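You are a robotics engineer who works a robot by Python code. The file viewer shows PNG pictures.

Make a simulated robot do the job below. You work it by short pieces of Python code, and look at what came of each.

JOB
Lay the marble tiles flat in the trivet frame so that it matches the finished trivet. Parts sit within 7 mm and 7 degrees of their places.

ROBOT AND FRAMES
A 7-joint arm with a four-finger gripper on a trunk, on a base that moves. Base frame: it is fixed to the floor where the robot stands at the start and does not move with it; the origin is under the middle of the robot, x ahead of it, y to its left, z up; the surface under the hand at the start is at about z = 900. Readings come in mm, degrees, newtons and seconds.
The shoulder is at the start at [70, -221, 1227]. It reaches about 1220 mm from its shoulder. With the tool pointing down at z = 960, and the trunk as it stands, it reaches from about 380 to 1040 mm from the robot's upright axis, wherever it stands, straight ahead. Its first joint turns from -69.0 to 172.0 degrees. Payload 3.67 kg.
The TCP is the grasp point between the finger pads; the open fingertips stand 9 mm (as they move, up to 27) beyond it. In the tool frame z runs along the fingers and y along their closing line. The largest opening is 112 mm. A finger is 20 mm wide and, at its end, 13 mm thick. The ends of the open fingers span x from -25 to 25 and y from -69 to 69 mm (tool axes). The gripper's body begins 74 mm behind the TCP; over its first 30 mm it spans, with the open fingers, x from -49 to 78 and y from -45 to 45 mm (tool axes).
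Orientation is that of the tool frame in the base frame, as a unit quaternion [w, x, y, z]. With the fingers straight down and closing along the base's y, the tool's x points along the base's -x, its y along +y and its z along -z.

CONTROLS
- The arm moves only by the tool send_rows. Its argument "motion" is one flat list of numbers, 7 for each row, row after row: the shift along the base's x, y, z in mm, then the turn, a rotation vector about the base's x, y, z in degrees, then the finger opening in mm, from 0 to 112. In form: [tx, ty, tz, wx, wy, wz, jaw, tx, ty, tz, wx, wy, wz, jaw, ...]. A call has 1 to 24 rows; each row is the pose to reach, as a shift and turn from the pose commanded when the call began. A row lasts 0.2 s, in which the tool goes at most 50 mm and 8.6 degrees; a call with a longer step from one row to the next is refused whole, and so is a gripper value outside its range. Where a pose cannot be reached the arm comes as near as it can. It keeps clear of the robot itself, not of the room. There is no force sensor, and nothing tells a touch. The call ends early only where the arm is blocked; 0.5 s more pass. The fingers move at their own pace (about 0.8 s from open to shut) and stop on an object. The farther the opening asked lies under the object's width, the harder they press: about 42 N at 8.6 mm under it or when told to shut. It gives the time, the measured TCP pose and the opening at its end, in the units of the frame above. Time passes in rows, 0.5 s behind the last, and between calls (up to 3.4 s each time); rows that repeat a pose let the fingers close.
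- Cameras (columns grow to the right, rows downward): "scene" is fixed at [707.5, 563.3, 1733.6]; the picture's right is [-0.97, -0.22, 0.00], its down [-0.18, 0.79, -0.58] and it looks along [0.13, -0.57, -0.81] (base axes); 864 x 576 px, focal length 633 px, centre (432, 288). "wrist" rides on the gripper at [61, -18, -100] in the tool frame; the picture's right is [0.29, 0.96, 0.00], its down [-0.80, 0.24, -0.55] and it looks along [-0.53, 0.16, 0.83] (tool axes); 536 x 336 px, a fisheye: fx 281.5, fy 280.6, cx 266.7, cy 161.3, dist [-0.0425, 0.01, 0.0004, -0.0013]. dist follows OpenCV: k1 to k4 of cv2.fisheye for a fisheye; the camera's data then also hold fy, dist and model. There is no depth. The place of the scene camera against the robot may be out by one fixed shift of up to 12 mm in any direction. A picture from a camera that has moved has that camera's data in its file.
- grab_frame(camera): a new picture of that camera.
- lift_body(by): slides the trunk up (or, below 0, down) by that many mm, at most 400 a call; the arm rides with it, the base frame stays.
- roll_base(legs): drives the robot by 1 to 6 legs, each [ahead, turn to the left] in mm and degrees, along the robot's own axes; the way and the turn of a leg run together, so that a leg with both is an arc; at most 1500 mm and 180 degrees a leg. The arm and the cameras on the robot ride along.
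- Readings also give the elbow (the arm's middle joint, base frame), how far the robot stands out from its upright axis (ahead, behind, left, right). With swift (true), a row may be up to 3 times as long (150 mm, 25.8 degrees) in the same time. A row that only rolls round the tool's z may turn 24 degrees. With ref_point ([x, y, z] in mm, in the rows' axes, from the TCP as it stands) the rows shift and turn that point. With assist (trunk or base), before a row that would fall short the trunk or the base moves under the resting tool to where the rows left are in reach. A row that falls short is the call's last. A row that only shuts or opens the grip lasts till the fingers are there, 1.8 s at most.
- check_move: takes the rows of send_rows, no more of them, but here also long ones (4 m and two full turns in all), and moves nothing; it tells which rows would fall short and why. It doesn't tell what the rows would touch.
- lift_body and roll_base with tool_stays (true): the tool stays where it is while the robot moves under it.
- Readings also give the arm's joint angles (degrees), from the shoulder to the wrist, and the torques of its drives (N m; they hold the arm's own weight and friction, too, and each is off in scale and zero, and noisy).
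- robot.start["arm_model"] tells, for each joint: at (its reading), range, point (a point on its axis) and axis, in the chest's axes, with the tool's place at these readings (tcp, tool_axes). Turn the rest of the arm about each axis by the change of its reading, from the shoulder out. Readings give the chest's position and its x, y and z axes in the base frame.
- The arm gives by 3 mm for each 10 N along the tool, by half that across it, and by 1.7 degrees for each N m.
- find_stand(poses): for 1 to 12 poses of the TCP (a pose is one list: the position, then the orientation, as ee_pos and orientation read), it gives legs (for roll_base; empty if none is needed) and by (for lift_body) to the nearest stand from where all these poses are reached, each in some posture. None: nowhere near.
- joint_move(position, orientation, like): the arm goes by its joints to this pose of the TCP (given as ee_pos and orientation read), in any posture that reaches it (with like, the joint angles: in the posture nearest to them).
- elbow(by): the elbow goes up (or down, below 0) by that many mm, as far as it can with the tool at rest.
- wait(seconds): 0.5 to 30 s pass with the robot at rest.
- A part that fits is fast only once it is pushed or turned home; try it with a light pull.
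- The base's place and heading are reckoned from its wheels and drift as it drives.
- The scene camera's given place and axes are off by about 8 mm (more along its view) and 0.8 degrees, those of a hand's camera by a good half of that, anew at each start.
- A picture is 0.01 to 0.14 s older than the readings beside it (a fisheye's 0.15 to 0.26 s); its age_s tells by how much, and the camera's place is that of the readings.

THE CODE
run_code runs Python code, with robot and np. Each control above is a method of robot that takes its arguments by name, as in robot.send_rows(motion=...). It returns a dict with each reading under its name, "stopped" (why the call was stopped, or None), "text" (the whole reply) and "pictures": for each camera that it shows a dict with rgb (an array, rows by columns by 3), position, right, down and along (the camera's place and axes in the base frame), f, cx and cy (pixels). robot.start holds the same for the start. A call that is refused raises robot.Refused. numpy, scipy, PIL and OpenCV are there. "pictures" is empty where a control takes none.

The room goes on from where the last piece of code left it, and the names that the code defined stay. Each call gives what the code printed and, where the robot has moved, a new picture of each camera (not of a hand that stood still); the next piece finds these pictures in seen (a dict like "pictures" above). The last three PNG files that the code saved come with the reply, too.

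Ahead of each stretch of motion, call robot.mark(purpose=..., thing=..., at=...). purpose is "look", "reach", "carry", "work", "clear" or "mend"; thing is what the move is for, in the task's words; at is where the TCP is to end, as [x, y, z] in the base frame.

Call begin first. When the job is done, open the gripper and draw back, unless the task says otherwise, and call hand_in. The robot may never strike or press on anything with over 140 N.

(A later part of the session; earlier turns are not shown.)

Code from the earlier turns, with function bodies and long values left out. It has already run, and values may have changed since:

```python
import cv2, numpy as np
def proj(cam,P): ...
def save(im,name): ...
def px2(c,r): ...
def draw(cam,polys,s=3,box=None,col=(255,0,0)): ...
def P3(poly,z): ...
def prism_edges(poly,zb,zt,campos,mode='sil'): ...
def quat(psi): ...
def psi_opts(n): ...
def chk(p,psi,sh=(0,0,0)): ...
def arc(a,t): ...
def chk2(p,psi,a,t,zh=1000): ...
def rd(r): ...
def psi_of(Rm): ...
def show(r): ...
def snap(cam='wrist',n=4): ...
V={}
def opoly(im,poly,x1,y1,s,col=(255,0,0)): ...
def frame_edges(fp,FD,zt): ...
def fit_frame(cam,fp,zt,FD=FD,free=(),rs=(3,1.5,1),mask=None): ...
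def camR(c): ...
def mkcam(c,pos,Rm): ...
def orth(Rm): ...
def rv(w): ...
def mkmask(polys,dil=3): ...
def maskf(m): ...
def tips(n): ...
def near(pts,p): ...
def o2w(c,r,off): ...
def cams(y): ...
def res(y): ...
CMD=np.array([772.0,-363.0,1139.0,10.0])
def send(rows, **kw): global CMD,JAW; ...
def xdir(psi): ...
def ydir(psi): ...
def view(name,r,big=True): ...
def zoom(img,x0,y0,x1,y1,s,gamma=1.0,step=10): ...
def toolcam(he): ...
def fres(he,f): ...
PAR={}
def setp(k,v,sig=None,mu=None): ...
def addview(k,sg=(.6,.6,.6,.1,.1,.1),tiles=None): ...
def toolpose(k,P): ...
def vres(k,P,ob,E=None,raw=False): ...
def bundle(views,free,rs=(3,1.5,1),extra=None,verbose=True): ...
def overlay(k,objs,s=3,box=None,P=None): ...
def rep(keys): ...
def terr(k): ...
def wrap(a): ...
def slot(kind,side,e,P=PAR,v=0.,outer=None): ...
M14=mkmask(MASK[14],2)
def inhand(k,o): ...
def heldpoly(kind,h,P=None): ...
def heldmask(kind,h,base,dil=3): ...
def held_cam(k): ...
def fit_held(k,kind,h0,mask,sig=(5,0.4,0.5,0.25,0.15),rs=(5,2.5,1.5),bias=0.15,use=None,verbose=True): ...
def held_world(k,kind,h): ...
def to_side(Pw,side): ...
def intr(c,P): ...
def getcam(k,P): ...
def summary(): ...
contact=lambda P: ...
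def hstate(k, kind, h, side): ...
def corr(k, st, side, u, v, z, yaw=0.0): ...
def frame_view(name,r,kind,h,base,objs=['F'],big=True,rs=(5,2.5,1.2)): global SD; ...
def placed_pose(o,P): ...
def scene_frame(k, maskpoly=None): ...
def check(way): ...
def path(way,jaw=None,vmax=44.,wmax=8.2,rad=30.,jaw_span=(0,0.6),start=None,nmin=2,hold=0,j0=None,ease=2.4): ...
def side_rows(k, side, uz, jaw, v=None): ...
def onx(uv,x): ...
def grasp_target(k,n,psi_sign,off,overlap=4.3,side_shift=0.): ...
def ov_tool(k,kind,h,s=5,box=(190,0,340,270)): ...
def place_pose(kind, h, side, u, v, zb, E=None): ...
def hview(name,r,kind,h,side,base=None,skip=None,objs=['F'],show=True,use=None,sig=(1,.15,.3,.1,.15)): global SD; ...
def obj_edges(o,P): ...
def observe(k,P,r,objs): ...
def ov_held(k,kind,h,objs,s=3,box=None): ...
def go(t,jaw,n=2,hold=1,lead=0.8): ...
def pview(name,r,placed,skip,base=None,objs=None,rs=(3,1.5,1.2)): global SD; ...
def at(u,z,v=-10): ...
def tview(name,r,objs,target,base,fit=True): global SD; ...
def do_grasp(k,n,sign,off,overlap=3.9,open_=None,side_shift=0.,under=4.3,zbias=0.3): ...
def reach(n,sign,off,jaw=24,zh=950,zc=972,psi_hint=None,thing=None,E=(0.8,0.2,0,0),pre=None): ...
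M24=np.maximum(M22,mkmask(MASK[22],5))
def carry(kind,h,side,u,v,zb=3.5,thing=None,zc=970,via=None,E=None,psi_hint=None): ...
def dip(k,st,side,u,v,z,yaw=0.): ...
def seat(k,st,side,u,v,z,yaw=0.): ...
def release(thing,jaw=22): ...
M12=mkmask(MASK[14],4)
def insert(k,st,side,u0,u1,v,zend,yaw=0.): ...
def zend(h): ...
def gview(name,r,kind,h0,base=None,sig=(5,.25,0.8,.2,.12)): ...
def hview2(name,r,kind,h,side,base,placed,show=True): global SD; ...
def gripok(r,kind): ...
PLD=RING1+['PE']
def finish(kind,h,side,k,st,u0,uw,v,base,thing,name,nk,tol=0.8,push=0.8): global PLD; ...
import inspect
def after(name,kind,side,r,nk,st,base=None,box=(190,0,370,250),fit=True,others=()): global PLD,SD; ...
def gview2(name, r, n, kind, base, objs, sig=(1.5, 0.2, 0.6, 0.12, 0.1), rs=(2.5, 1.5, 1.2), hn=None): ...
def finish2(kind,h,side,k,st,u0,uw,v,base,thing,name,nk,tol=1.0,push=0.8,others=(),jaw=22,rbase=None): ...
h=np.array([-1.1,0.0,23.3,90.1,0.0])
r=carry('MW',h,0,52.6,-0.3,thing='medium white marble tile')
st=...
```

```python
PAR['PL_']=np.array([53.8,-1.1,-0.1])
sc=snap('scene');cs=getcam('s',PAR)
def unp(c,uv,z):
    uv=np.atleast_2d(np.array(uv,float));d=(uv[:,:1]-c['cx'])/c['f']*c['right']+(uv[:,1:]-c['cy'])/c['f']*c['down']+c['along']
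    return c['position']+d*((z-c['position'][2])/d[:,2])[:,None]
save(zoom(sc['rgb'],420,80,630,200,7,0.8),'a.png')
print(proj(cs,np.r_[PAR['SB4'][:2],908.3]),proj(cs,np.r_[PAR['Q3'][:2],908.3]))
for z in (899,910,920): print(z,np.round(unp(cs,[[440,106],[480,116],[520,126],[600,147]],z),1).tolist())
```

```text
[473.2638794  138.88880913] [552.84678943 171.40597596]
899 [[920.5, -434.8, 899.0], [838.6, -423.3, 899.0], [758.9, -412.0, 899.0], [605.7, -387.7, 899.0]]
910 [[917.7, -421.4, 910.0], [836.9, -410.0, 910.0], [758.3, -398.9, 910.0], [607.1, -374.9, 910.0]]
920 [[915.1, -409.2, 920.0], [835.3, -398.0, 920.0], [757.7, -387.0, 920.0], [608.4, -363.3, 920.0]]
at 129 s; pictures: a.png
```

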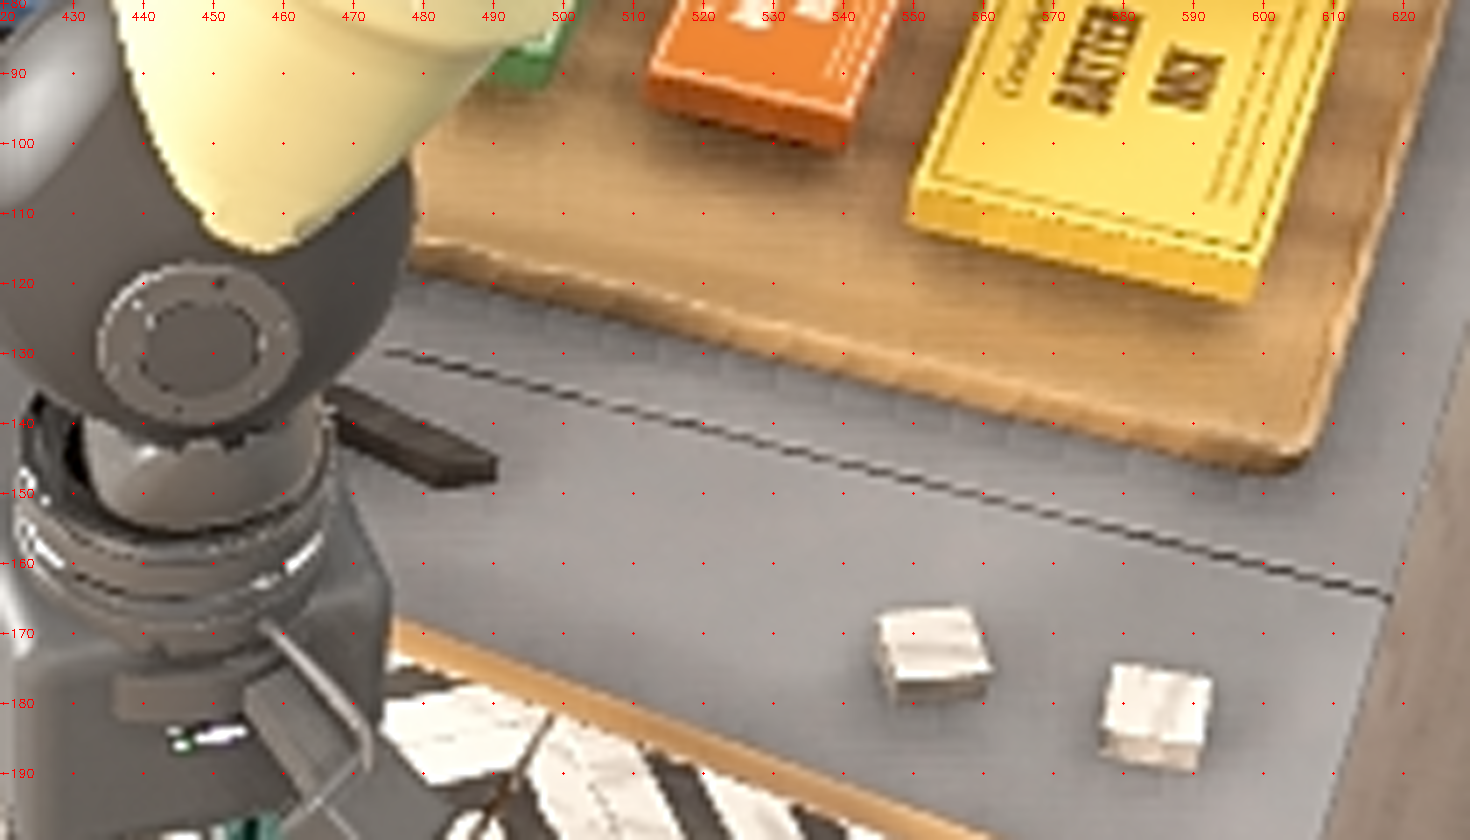

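```python
p=PAR['SB4'];print(check([[CMD[0],CMD[1],972,CMD[3]],[p[0],p[1],972,-21.7],[p[0],p[1],930,-21.7],[p[0],p[1],970,-21.7],[818,-158,970,29.8],[818,-158,944,29.8]]))
r=reach('SB4',1,0,jaw=22,thing='short black marble tile',E=(1.0,-0.5,0,0))
tview('w66',r,['SB4','F','R','SB3','Q3','Q4','Q2'],'SB4',M24)
```

```text
every row is in reach
10 rows, psi -21.7
t 131.4 cmd [ 836.63 -345.42  950.    -21.7 ] err [ 2.47 -0.58 -0.3   0.02] tilt [0.13 0.09] w 21.5 stop None
   J [144.7, 29.0, -10.1, 113.5, -35.8, -29.4, 37.7] tq [35.57, -17.15, 6.01, -8.49, -0.41, -0.03, 0.08] chest z 1228.0
w66 SB4:68/0.29 F:234/0.10 Q2:26/0.17 R:233/0.27
terr [ 1.8  -0.69  0.07  0.02  0.18  0.15] sd [0.2  0.16 0.27 0.05 0.07 0.04] SB4 [ 837.84 -346.09 -112.28] [ 0.21 -0.17 -0.58]
at 131 s; pictures: scene, wrist, w.png
```

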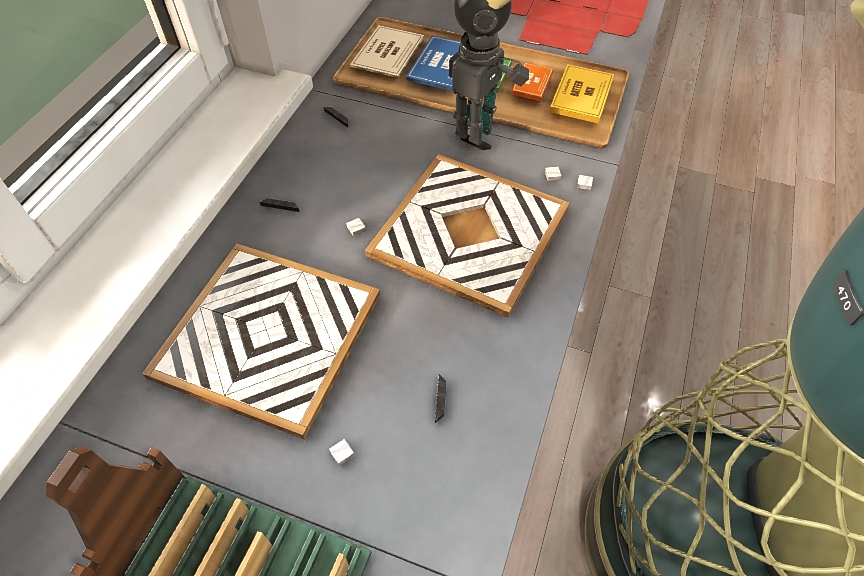

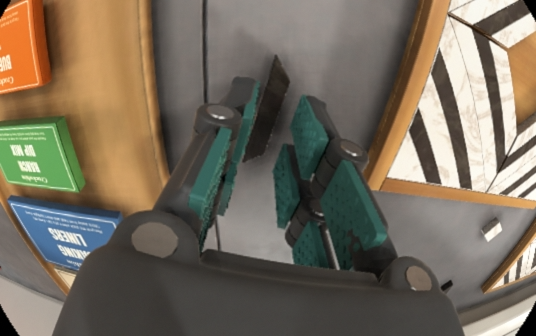

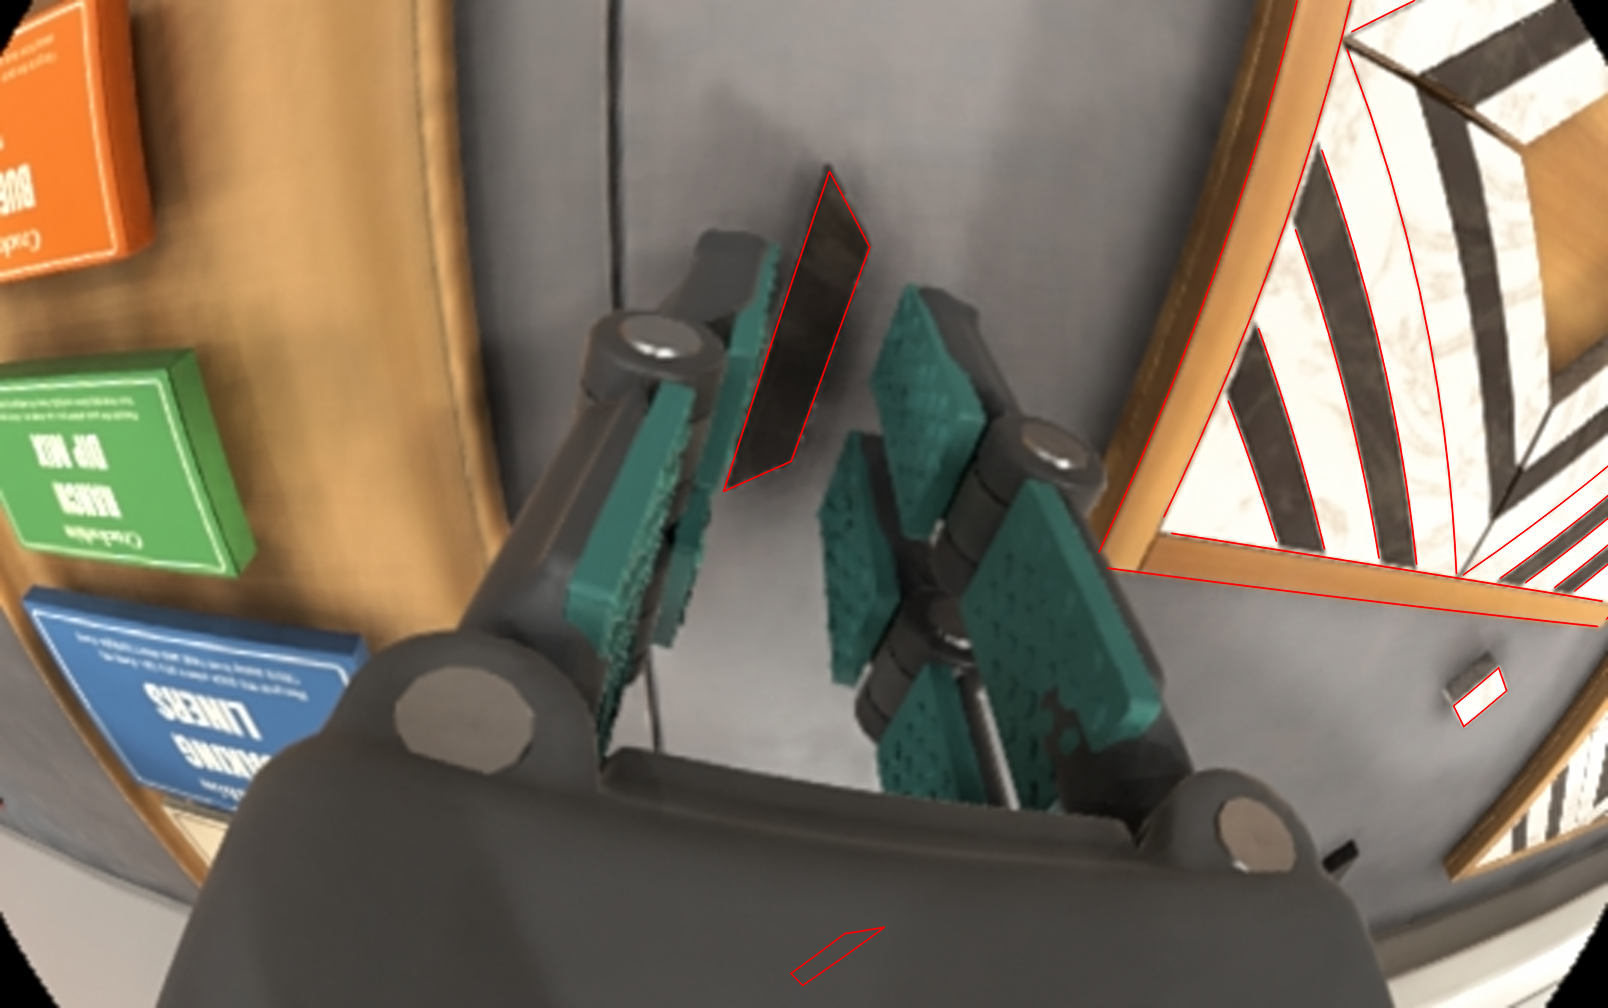

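```python
r=do_grasp('w66','SB4',1,0,overlap=3.4,zbias=0.2)
h=gview2('w67',r,'SB4','SB',M12,['F','R','Q2'],rs=(1.8,1.2));print(gripok(r,'SB'))
```

```text
move [ -0.59   0.02 -18.19  -0.6 ]
t 133.5 cmd [ 836.04 -345.4   931.81  -22.3 ] err [ 1.46  0.3  -0.91  0.15] tilt [-0.09  0.13] w 12.0 stop None
   J [142.7, 28.8, -10.1, 113.3, -35.6, -27.5, 38.2] tq [35.29, -16.78, 4.21, -8.54, -0.34, 0.15, 0.28] chest z 1228.0
w67 F:215/0.09 Q2:27/0.17 R:225/0.26
terr [1.49 0.16 0.05 0.12 0.05 0.26] sd [0.2  0.17 0.27] world [-0.63 -0.77 23.51] -89.9
held [ -0.94  -0.04  23.97 -89.93  -0.01] +- [0.22 0.15 0.41 0.12 0.1 ] [([-0.7, 0.7], 6, 0.04, 0.12), ([0.7, 0.7], 14, -0.04, 0.38)]
overlap 3.03
True
at 133 s; pictures: scene, wrist, a.png
```

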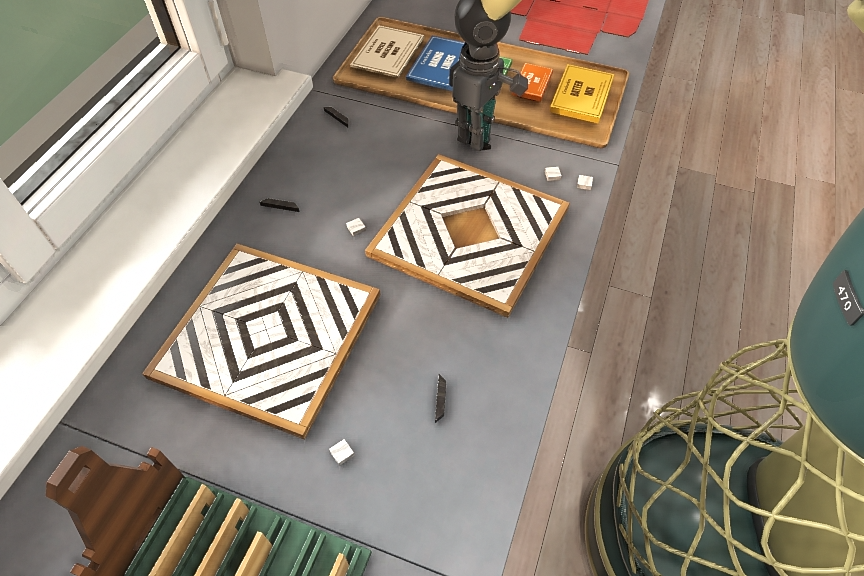

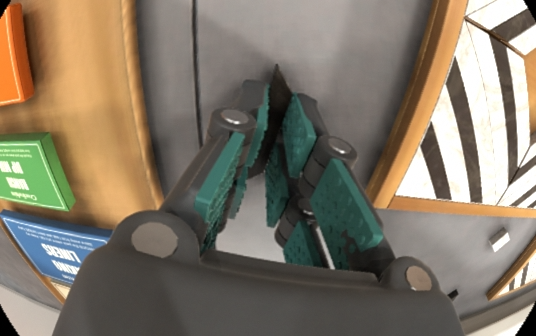

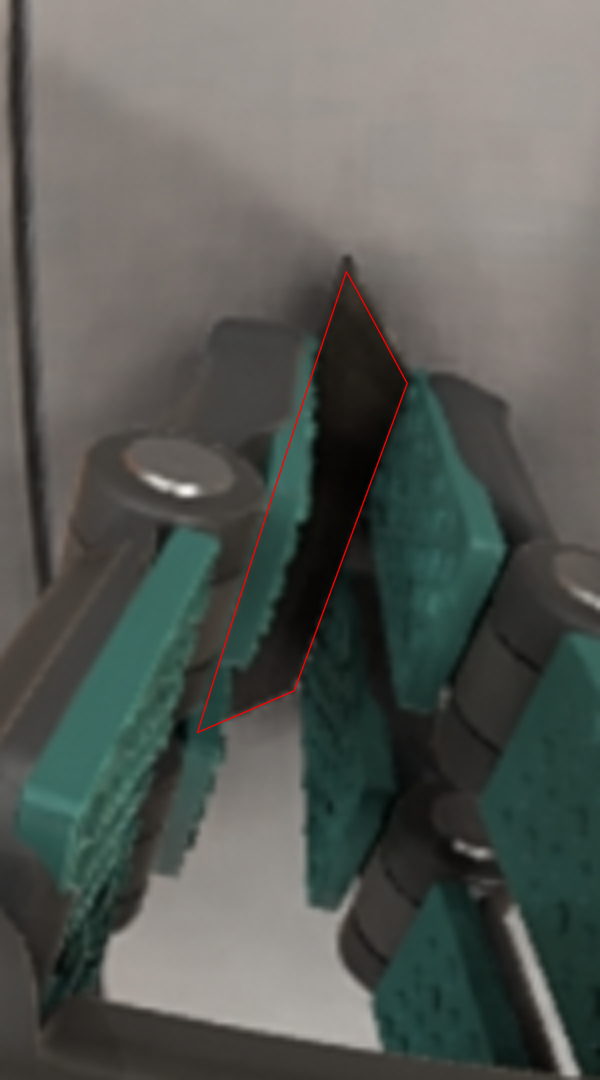

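```python
PAR['dSB']=np.array([71.4,11.65]);h=np.array([-0.8,0.03,23.7,-89.9,0.0])
r=carry('SB',h,-1,37.6,0.0,thing='short black marble tile')
st=hview2('w68',r,'SB',h,-1,M12,PLD)
```

```text
11 rows to [ 816.7 -158.8  952.5   29.9]
t 136.0 cmd [ 816.68 -158.81  952.54   29.88] err [-0.78  0.01  0.86  0.03] tilt [-0.09  0.33] w 12.0 stop None
   J [140.5, 23.4, 8.3, 119.0, -49.2, -31.2, 16.3] tq [35.38, -9.25, 7.79, -8.5, -0.3, -0.06, 0.22] chest z 1227.4
w68 F:528/0.13 R:523/0.19
terr [ 0.01 -0.11  0.91 -0.06 -0.17  0.28] sd [0.07 0.06 0.05] state u,v,yaw,z,dz [37.46 -0.94 -0.06  3.51  0.07]
at 136 s; pictures: scene, wrist, w.png
```

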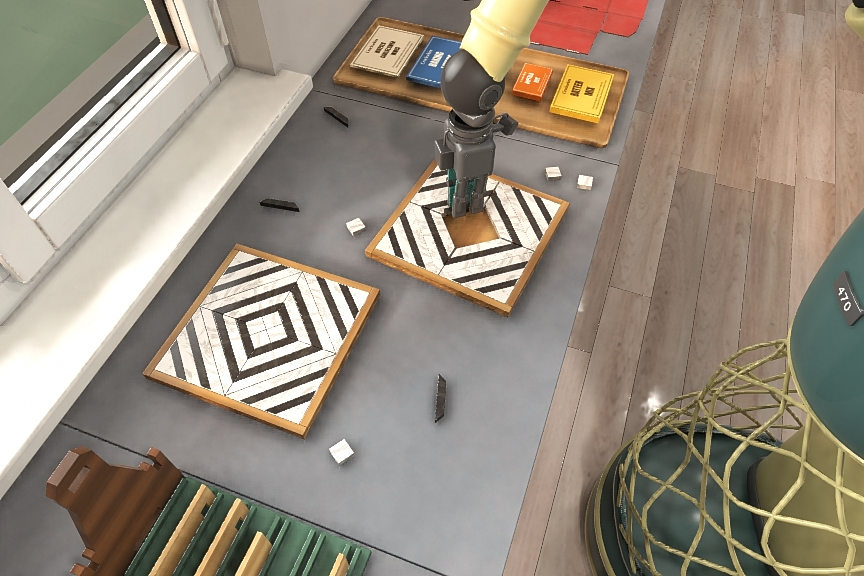

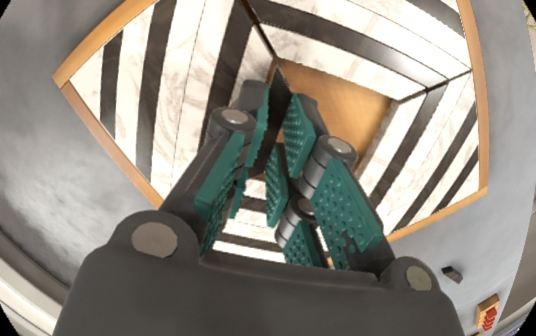

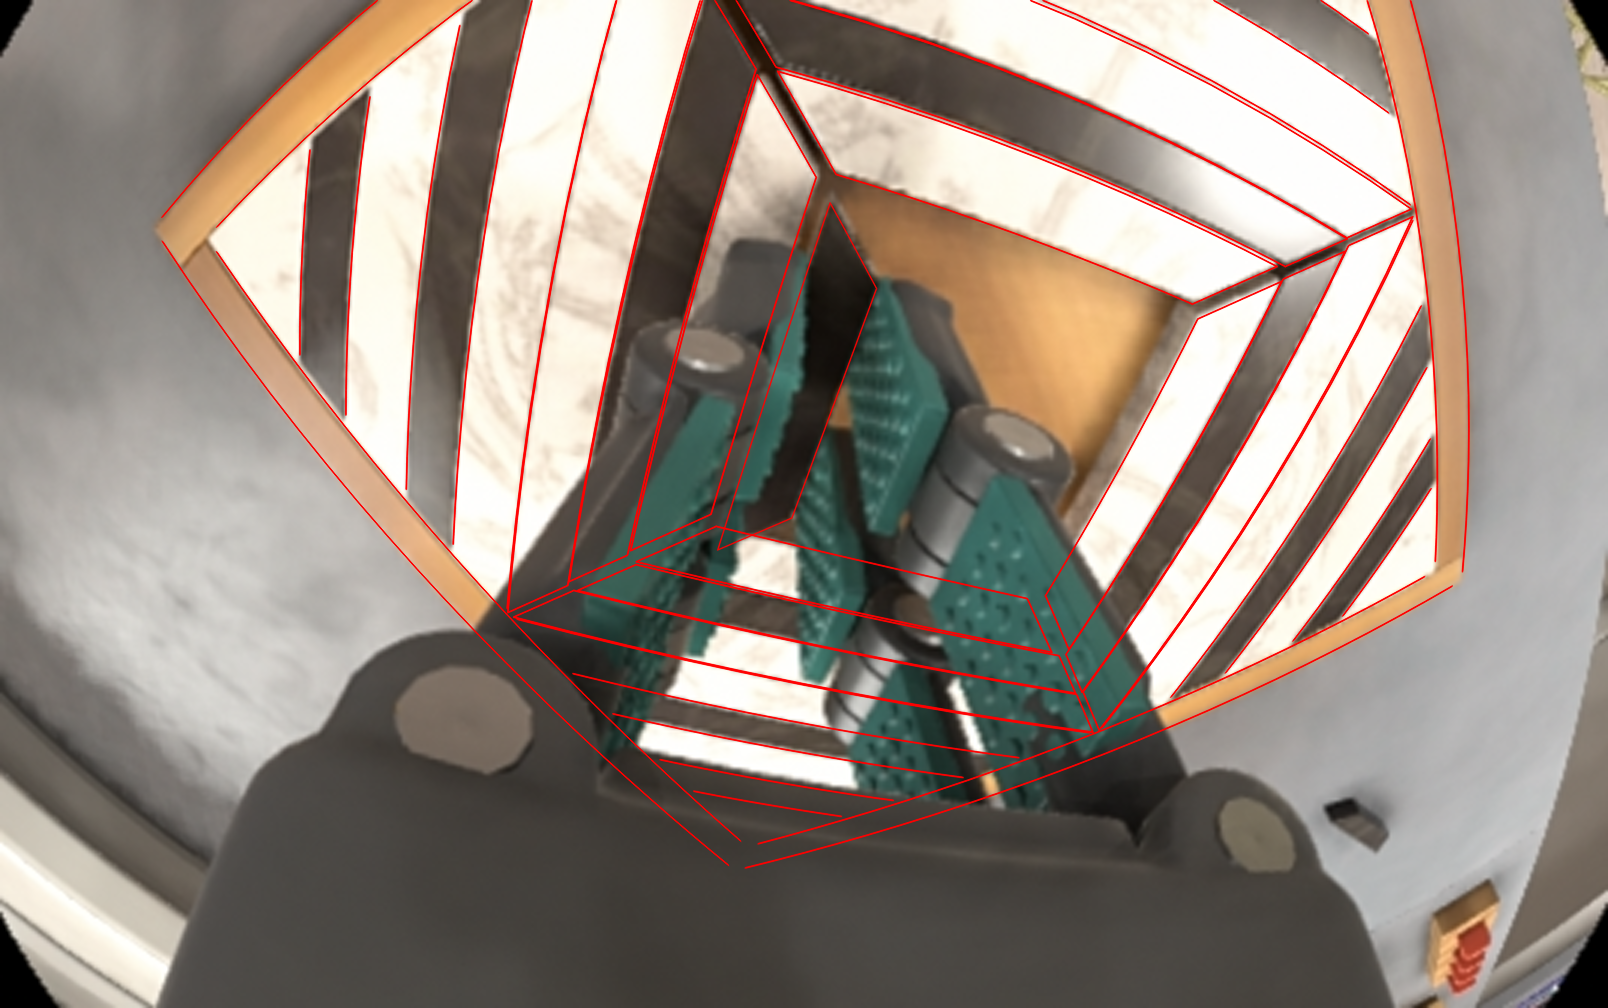

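```python
st=finish2('SB',h,-1,'w68',st,37.7,39.4,0.1,M12,'short black marble tile','PM','w69',push=0.9,tol=1.3,others=['PK'])
```

```text
move [ 1.02  0.31 -5.81  0.06] [ 2.31 -1.95 -8.91  0.06]
t 137.7 cmd [ 818.99 -160.76  943.62   29.94] err [0.91 0.36 1.48 0.08] tilt [-0.09  0.33] w 12.0 stop None
   J [139.5, 23.3, 8.1, 118.5, -49.4, -30.4, 16.2] tq [37.4, -7.13, 7.1, -7.92, -0.34, -0.01, 0.08] chest z 1227.4
w69 F:515/0.13 R:524/0.19
terr [ 0.28  1.13  1.14 -0.12 -0.19  0.28] sd [0.07 0.06 0.05] state u,v,yaw,z,dz [39.35  0.93 -0.06 -5.18  0.1 ]
t 138.4 cmd [ 818.99 -160.76  943.62   29.94] err [ 1.01  0.16  1.98 -0.03] tilt [ 0.06 -0.22] w 21.5 stop None
   J [139.6, 22.7, 7.9, 118.6, -49.5, -30.3, 16.5] tq [36.4, -8.13, 6.04, -7.64, -0.36, 0.04, 0.2] chest z 1227.4
released
at 138 s; pictures: scene, wrist, a.png
```

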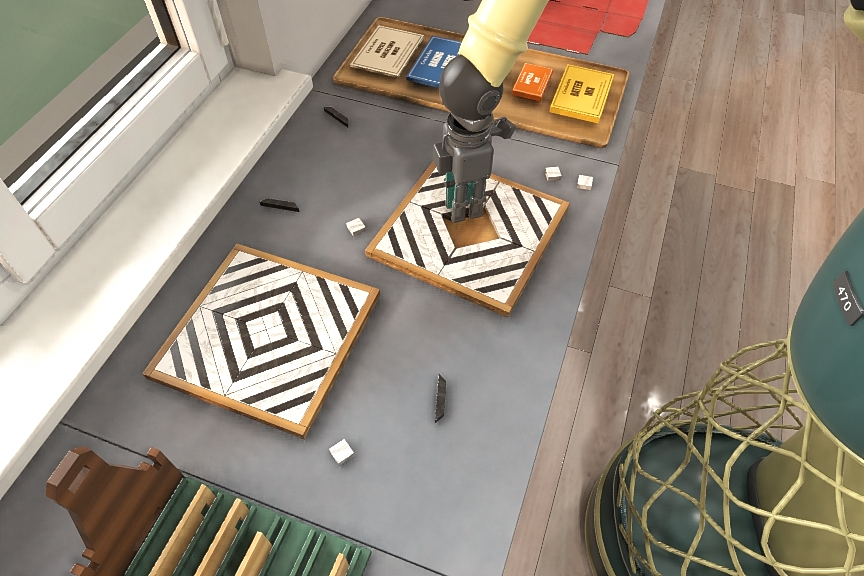

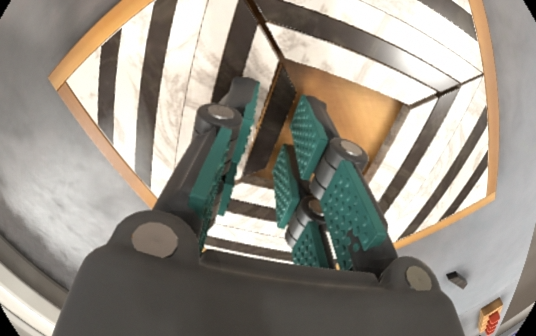

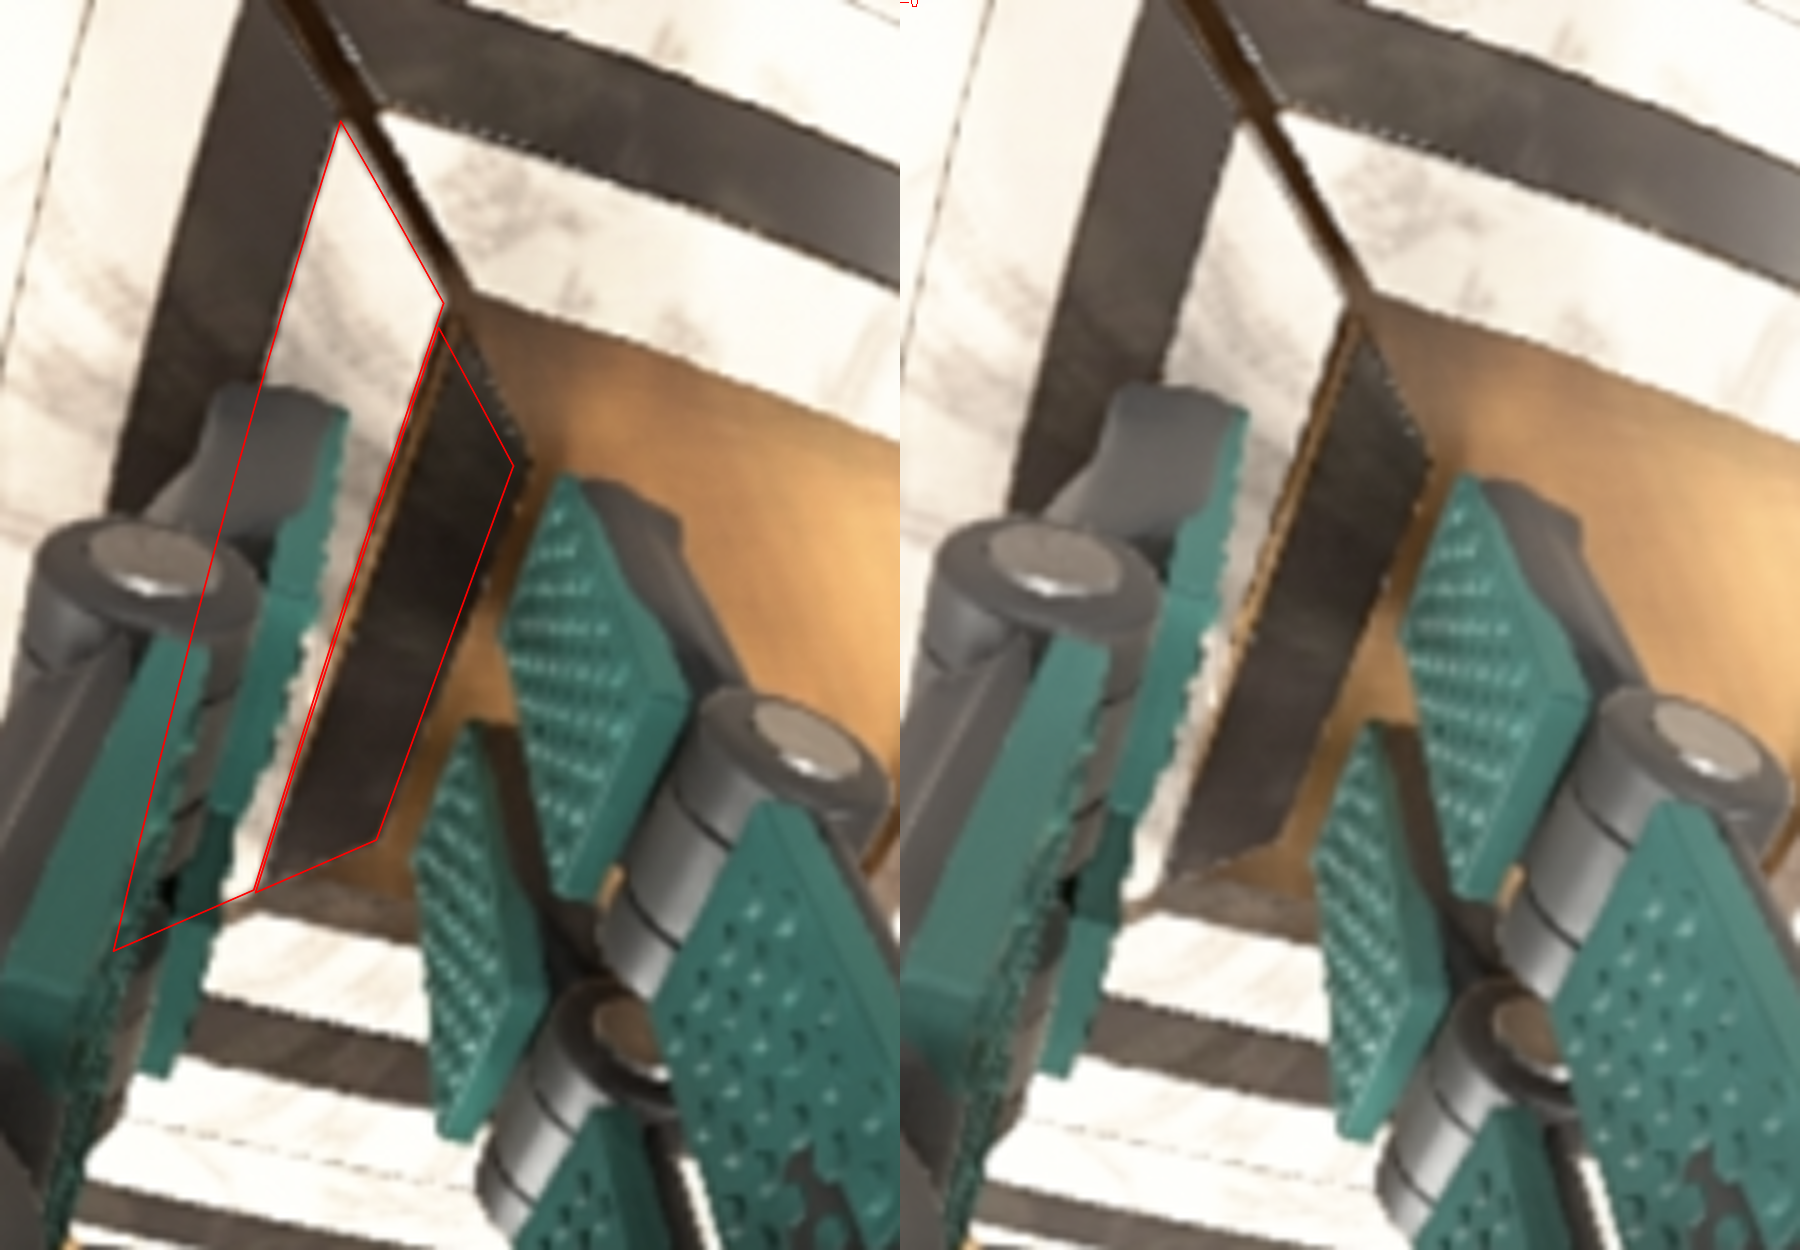

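```python
PAR['PM']=np.array([38.1,0.5,0.5])
sc=snap('scene')
import copy
im=zoom(sc['rgb'],200,0,400,160,7,0.8)
def dl(im,P,col,x0=200,y0=0,s=7):
    q=proj(cs,np.array(P,float));q=((q-[x0,y0]+.5)*s).astype(np.int32);cv2.polylines(im,[q],False,col,1,cv2.LINE_AA)
ys=np.array([-440,-200.]);xs=1157+(ys+328)*0.13
dl(im,np.c_[xs,ys,[973,973]],(0,0,255));dl(im,np.c_[xs,ys,[949,949]],(0,160,0))
save(im,'a.png')
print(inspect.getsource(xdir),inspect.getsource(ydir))
print(np.round(unp(cs,[[275,74],[310,76],[282,68],[235,66]],973),1))
print(np.round(unp(cs,[[313,90],[330,60]],898.6),1))
```

```text
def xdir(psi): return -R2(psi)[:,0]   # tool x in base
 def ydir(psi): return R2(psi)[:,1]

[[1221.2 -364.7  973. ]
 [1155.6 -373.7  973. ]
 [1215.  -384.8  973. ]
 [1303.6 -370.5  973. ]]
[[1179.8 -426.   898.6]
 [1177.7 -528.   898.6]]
at 138 s; pictures: a.png
```

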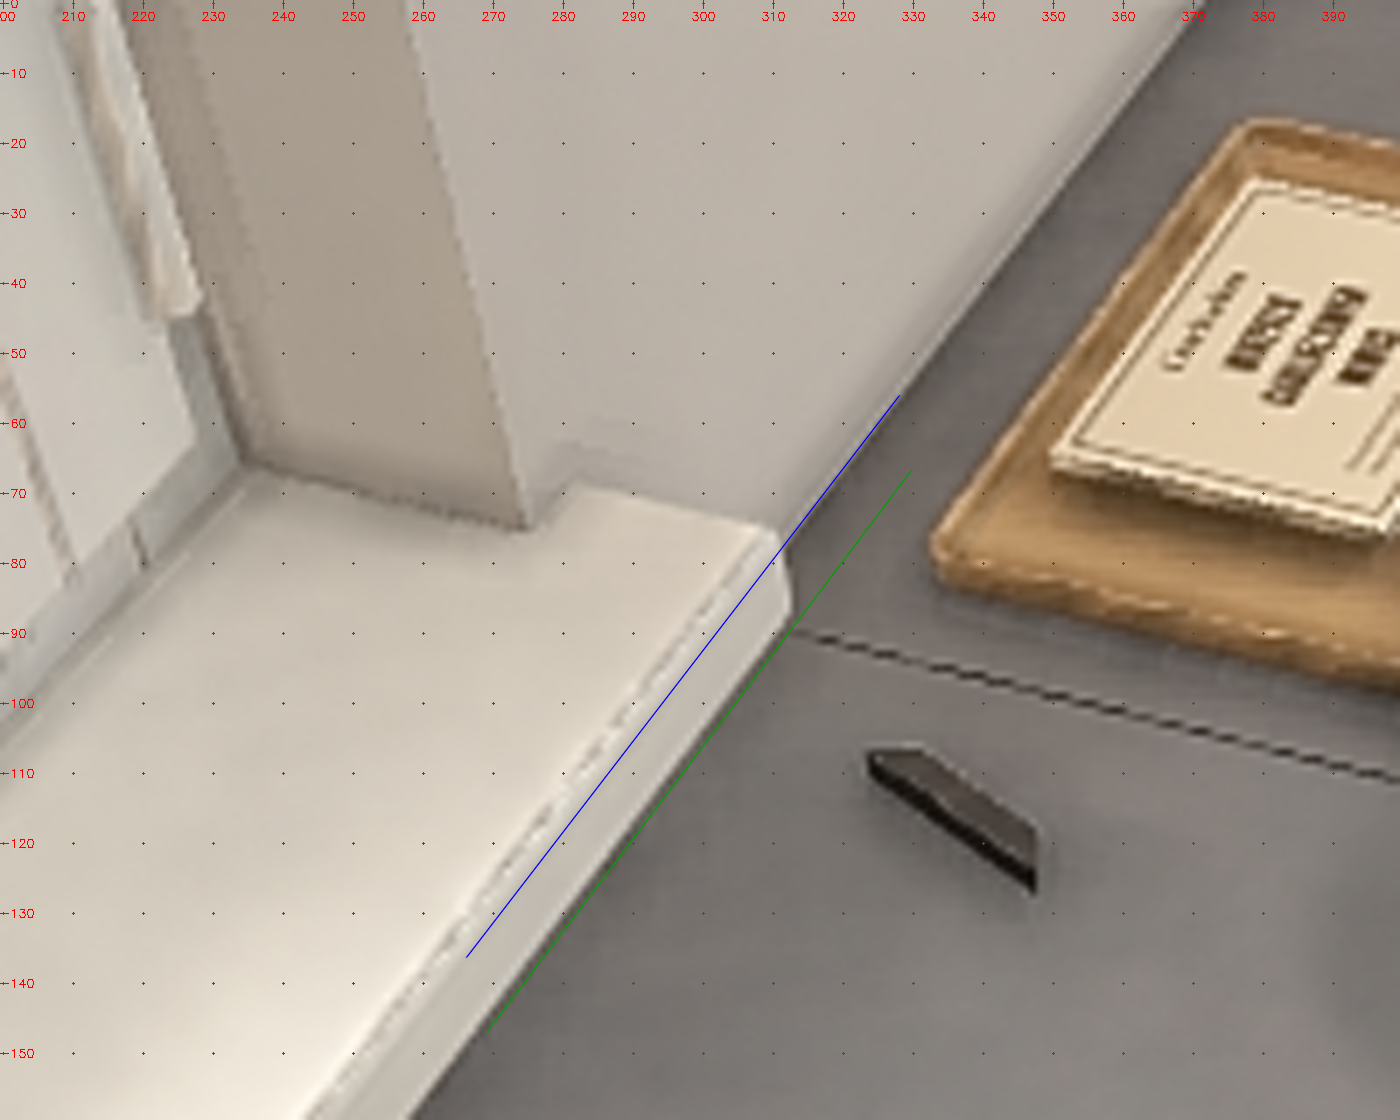

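```python
p=PAR['SB3'];print(check([[CMD[0],CMD[1],972,CMD[3]],[p[0],p[1],972,-31.3],[p[0],p[1],930,-31.3],[p[0],p[1],970,-31.3],[786,-102,970,29.8],[786,-102,944,29.8]]))
r=reach('SB3',1*-1,4,jaw=22,thing='short black marble tile',E=(2.5,-1.0,0,0))
tview('w70',r,['SB3','F','R','SB2','Q2'],'SB3',M24)
```

```text
every row is in reach
12 rows, psi -31.3
t 141.1 cmd [1099.72 -353.93  950.    -31.34] err [-0.02  0.23 -0.7   0.02] tilt [-0.05  0.25] w 21.5 stop None
   J [121.2, 28.6, 6.2, 68.7, -25.0, -53.0, 35.1] tq [49.14, -10.52, 6.33, -14.45, -0.36, -0.01, 0.27] chest z 1227.2
w70 SB3:45/0.27 SB2:19/0.32
terr [ 0.24  0.94 -0.01  0.15 -0.04  0.13] sd [0.63 0.67 0.49 0.11 0.12 0.13] SB3 [1104.64 -356.92   58.66] [-0.99  0.09 -0.  ]
at 141 s; pictures: scene, wrist, w.png
```

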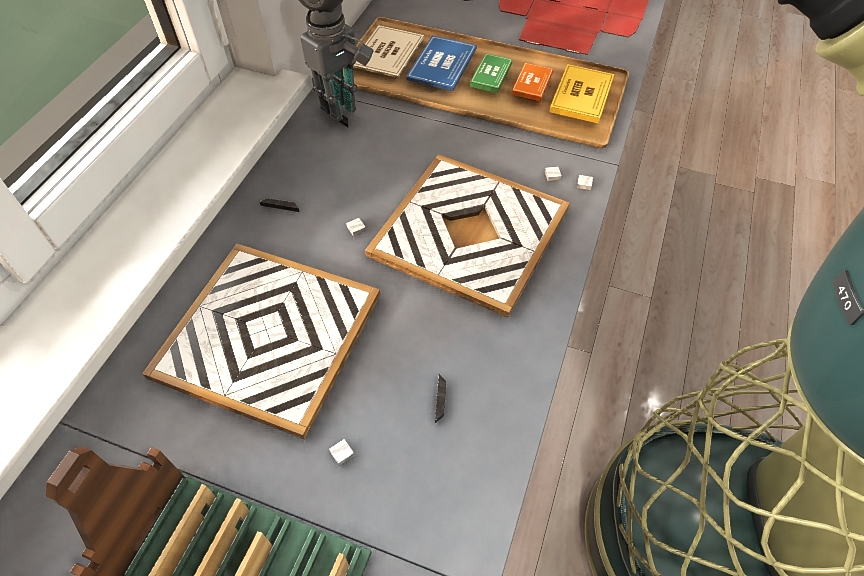

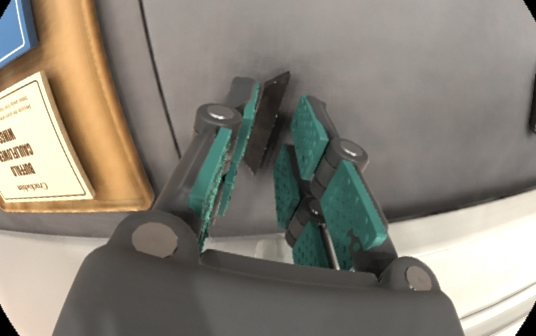

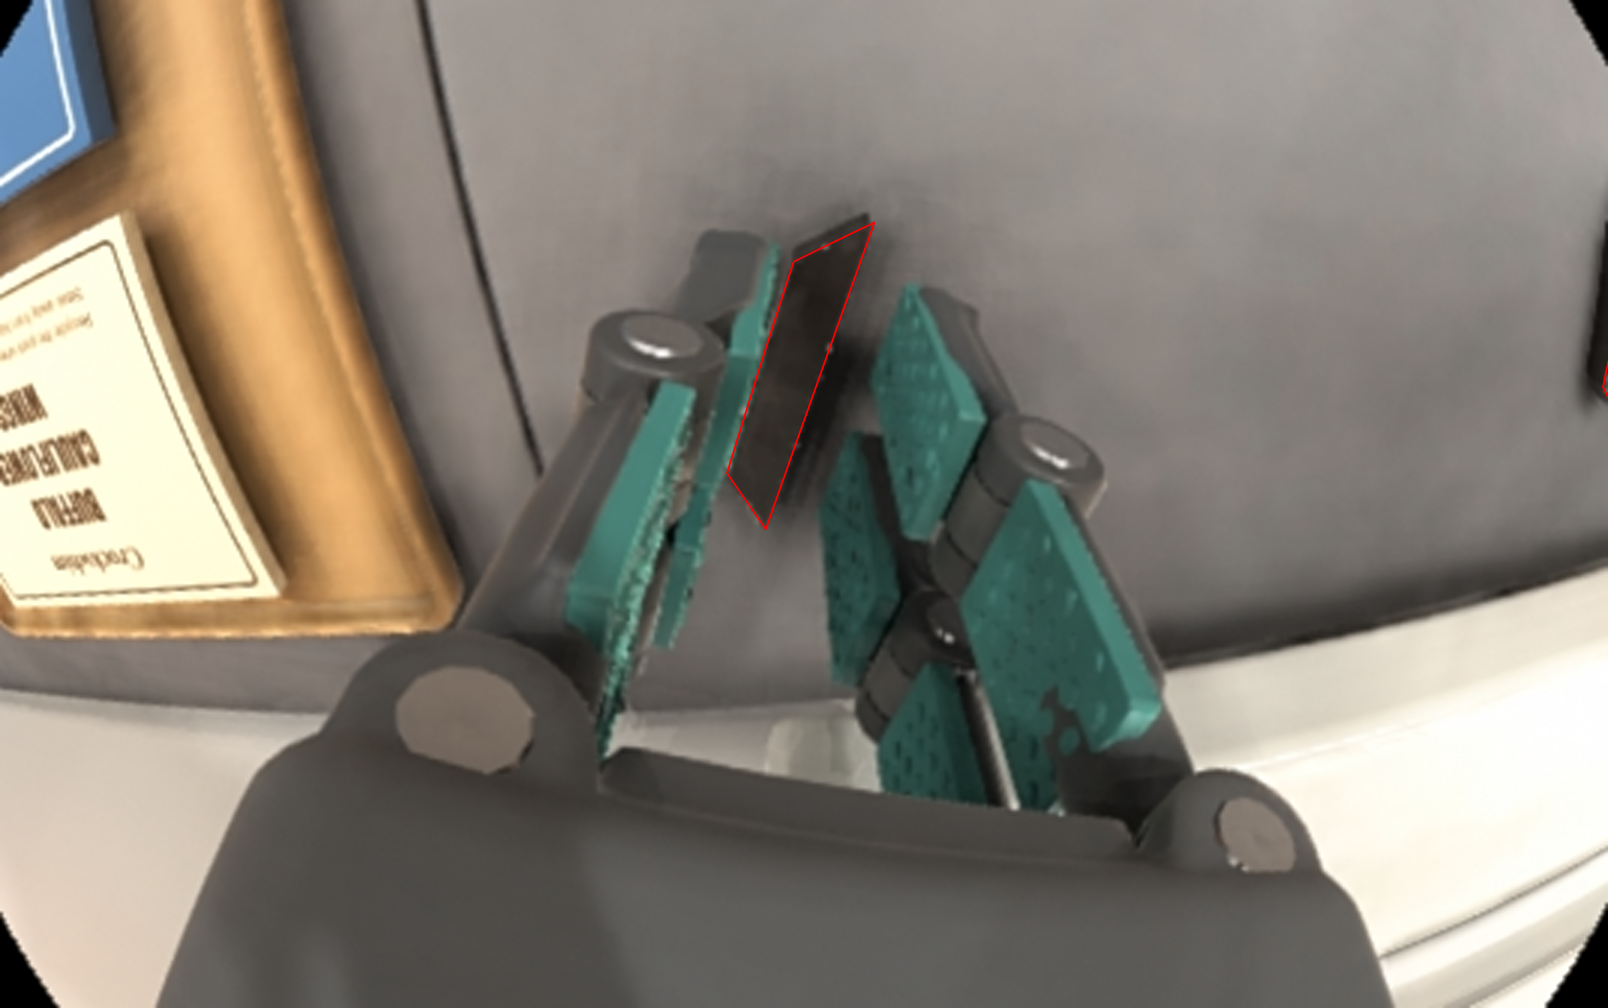

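```python
r=do_grasp('w70','SB3',-1,3.5,overlap=3.5,zbias=0.2)
view('w71',r,False);addview('w71');V['w71']['mask']=M12
e=terr('w70');print(inhand('w71','SB3'))
h=fit_held('w71','SB',np.array([-3.5,0.05,23.4,90.08,0]),M12,sig=(1.5,.15,0.6,.1,.1),rs=(3,1.8,1.2),bias=0.25);save(ov_tool('w71','SB',h,4),'a.png');print(gripok(r,'SB'))
```

```text
move [  1.69  -2.1  -18.25  -0.16]
t 142.7 cmd [1101.41 -356.04  931.75  -31.5 ] err [-0.01 -0.06  0.25  0.17] tilt [0.09 0.33] w 12.1 stop None
   J [119.6, 28.7, 6.4, 67.9, -24.7, -52.2, 34.6] tq [48.19, -8.99, 4.72, -13.44, -0.33, -0.12, 0.13] chest z 1227.2
(array([-4.52512102,  0.84190601, 23.9543188 ]), np.float64(90.03804672508934))
held [-2.88 -0.1  23.71 90.08  0.01] +- [0.16 0.05 0.31 0.08 0.1 ] [([-0.0, 1.0], 9, 0.03, 0.23), ([0.7, -0.7], 13, -0.01, 0.07), ([-0.7, -0.7], 5, -0.02, 0.15)]
True
at 143 s; pictures: scene, wrist, a.png
```

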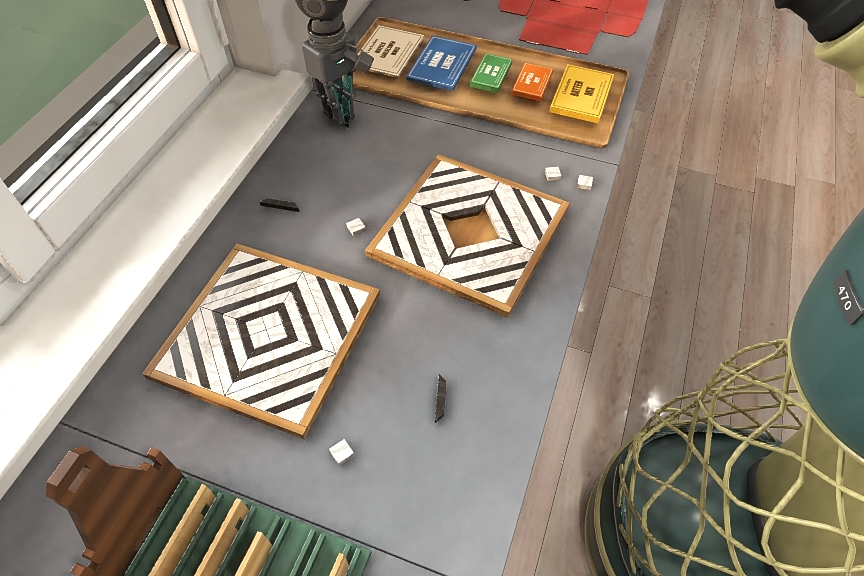

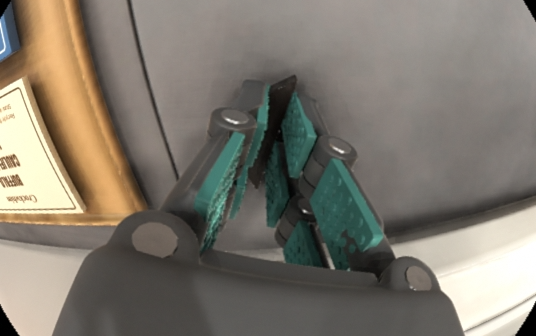

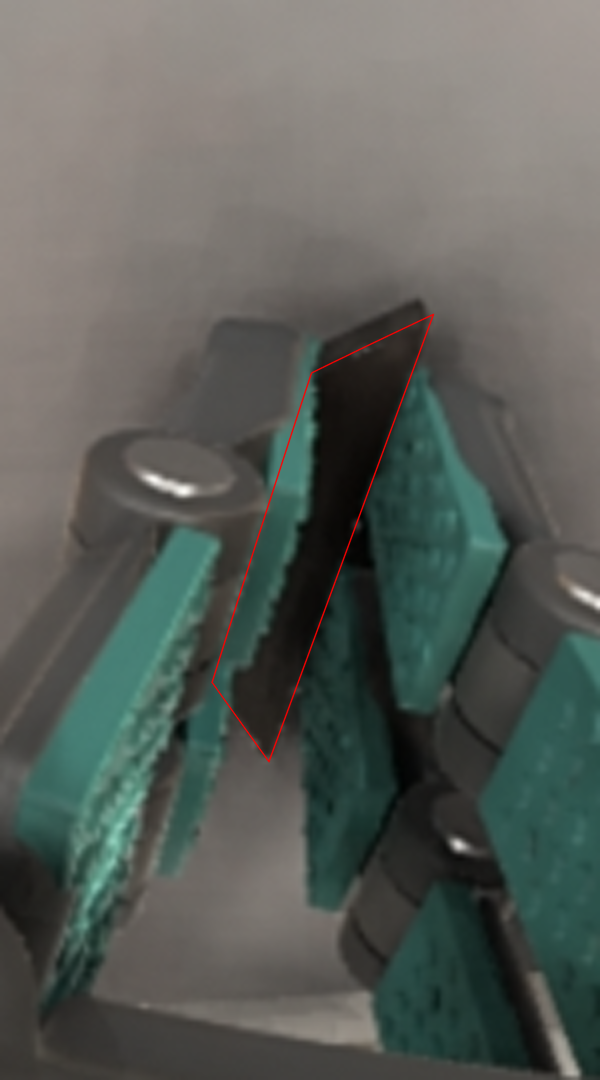

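```python
h=np.array([-2.9,0.0,23.7,90.08,0.0])
r=carry('SB',h,1,37.4,0.0,thing='short black marble tile')
st=hview2('w72',r,'SB',h,1,M12,PLD)
```

```text
14 rows to [ 783.4 -104.8  952.5   29.9]
t 145.9 cmd [ 783.37 -104.85  952.54   29.86] err [ 0.33 -0.65 -1.14 -0.06] tilt [-0.19 -0.17] w 12.1 stop None
   J [140.5, 16.8, 10.6, 122.6, -47.6, -27.3, 22.2] tq [36.36, -4.13, 5.11, -8.5, -0.21, -0.12, 0.18] chest z 1226.5
w72 F:407/0.14 R:502/0.18
terr [ 0.09 -0.14  0.31 -0.22 -0.12 -0.14] sd [0.09 0.09 0.04] state u,v,yaw,z,dz [37.24  0.96 -0.22  2.9   0.21]
at 146 s; pictures: scene, wrist, w.png
```

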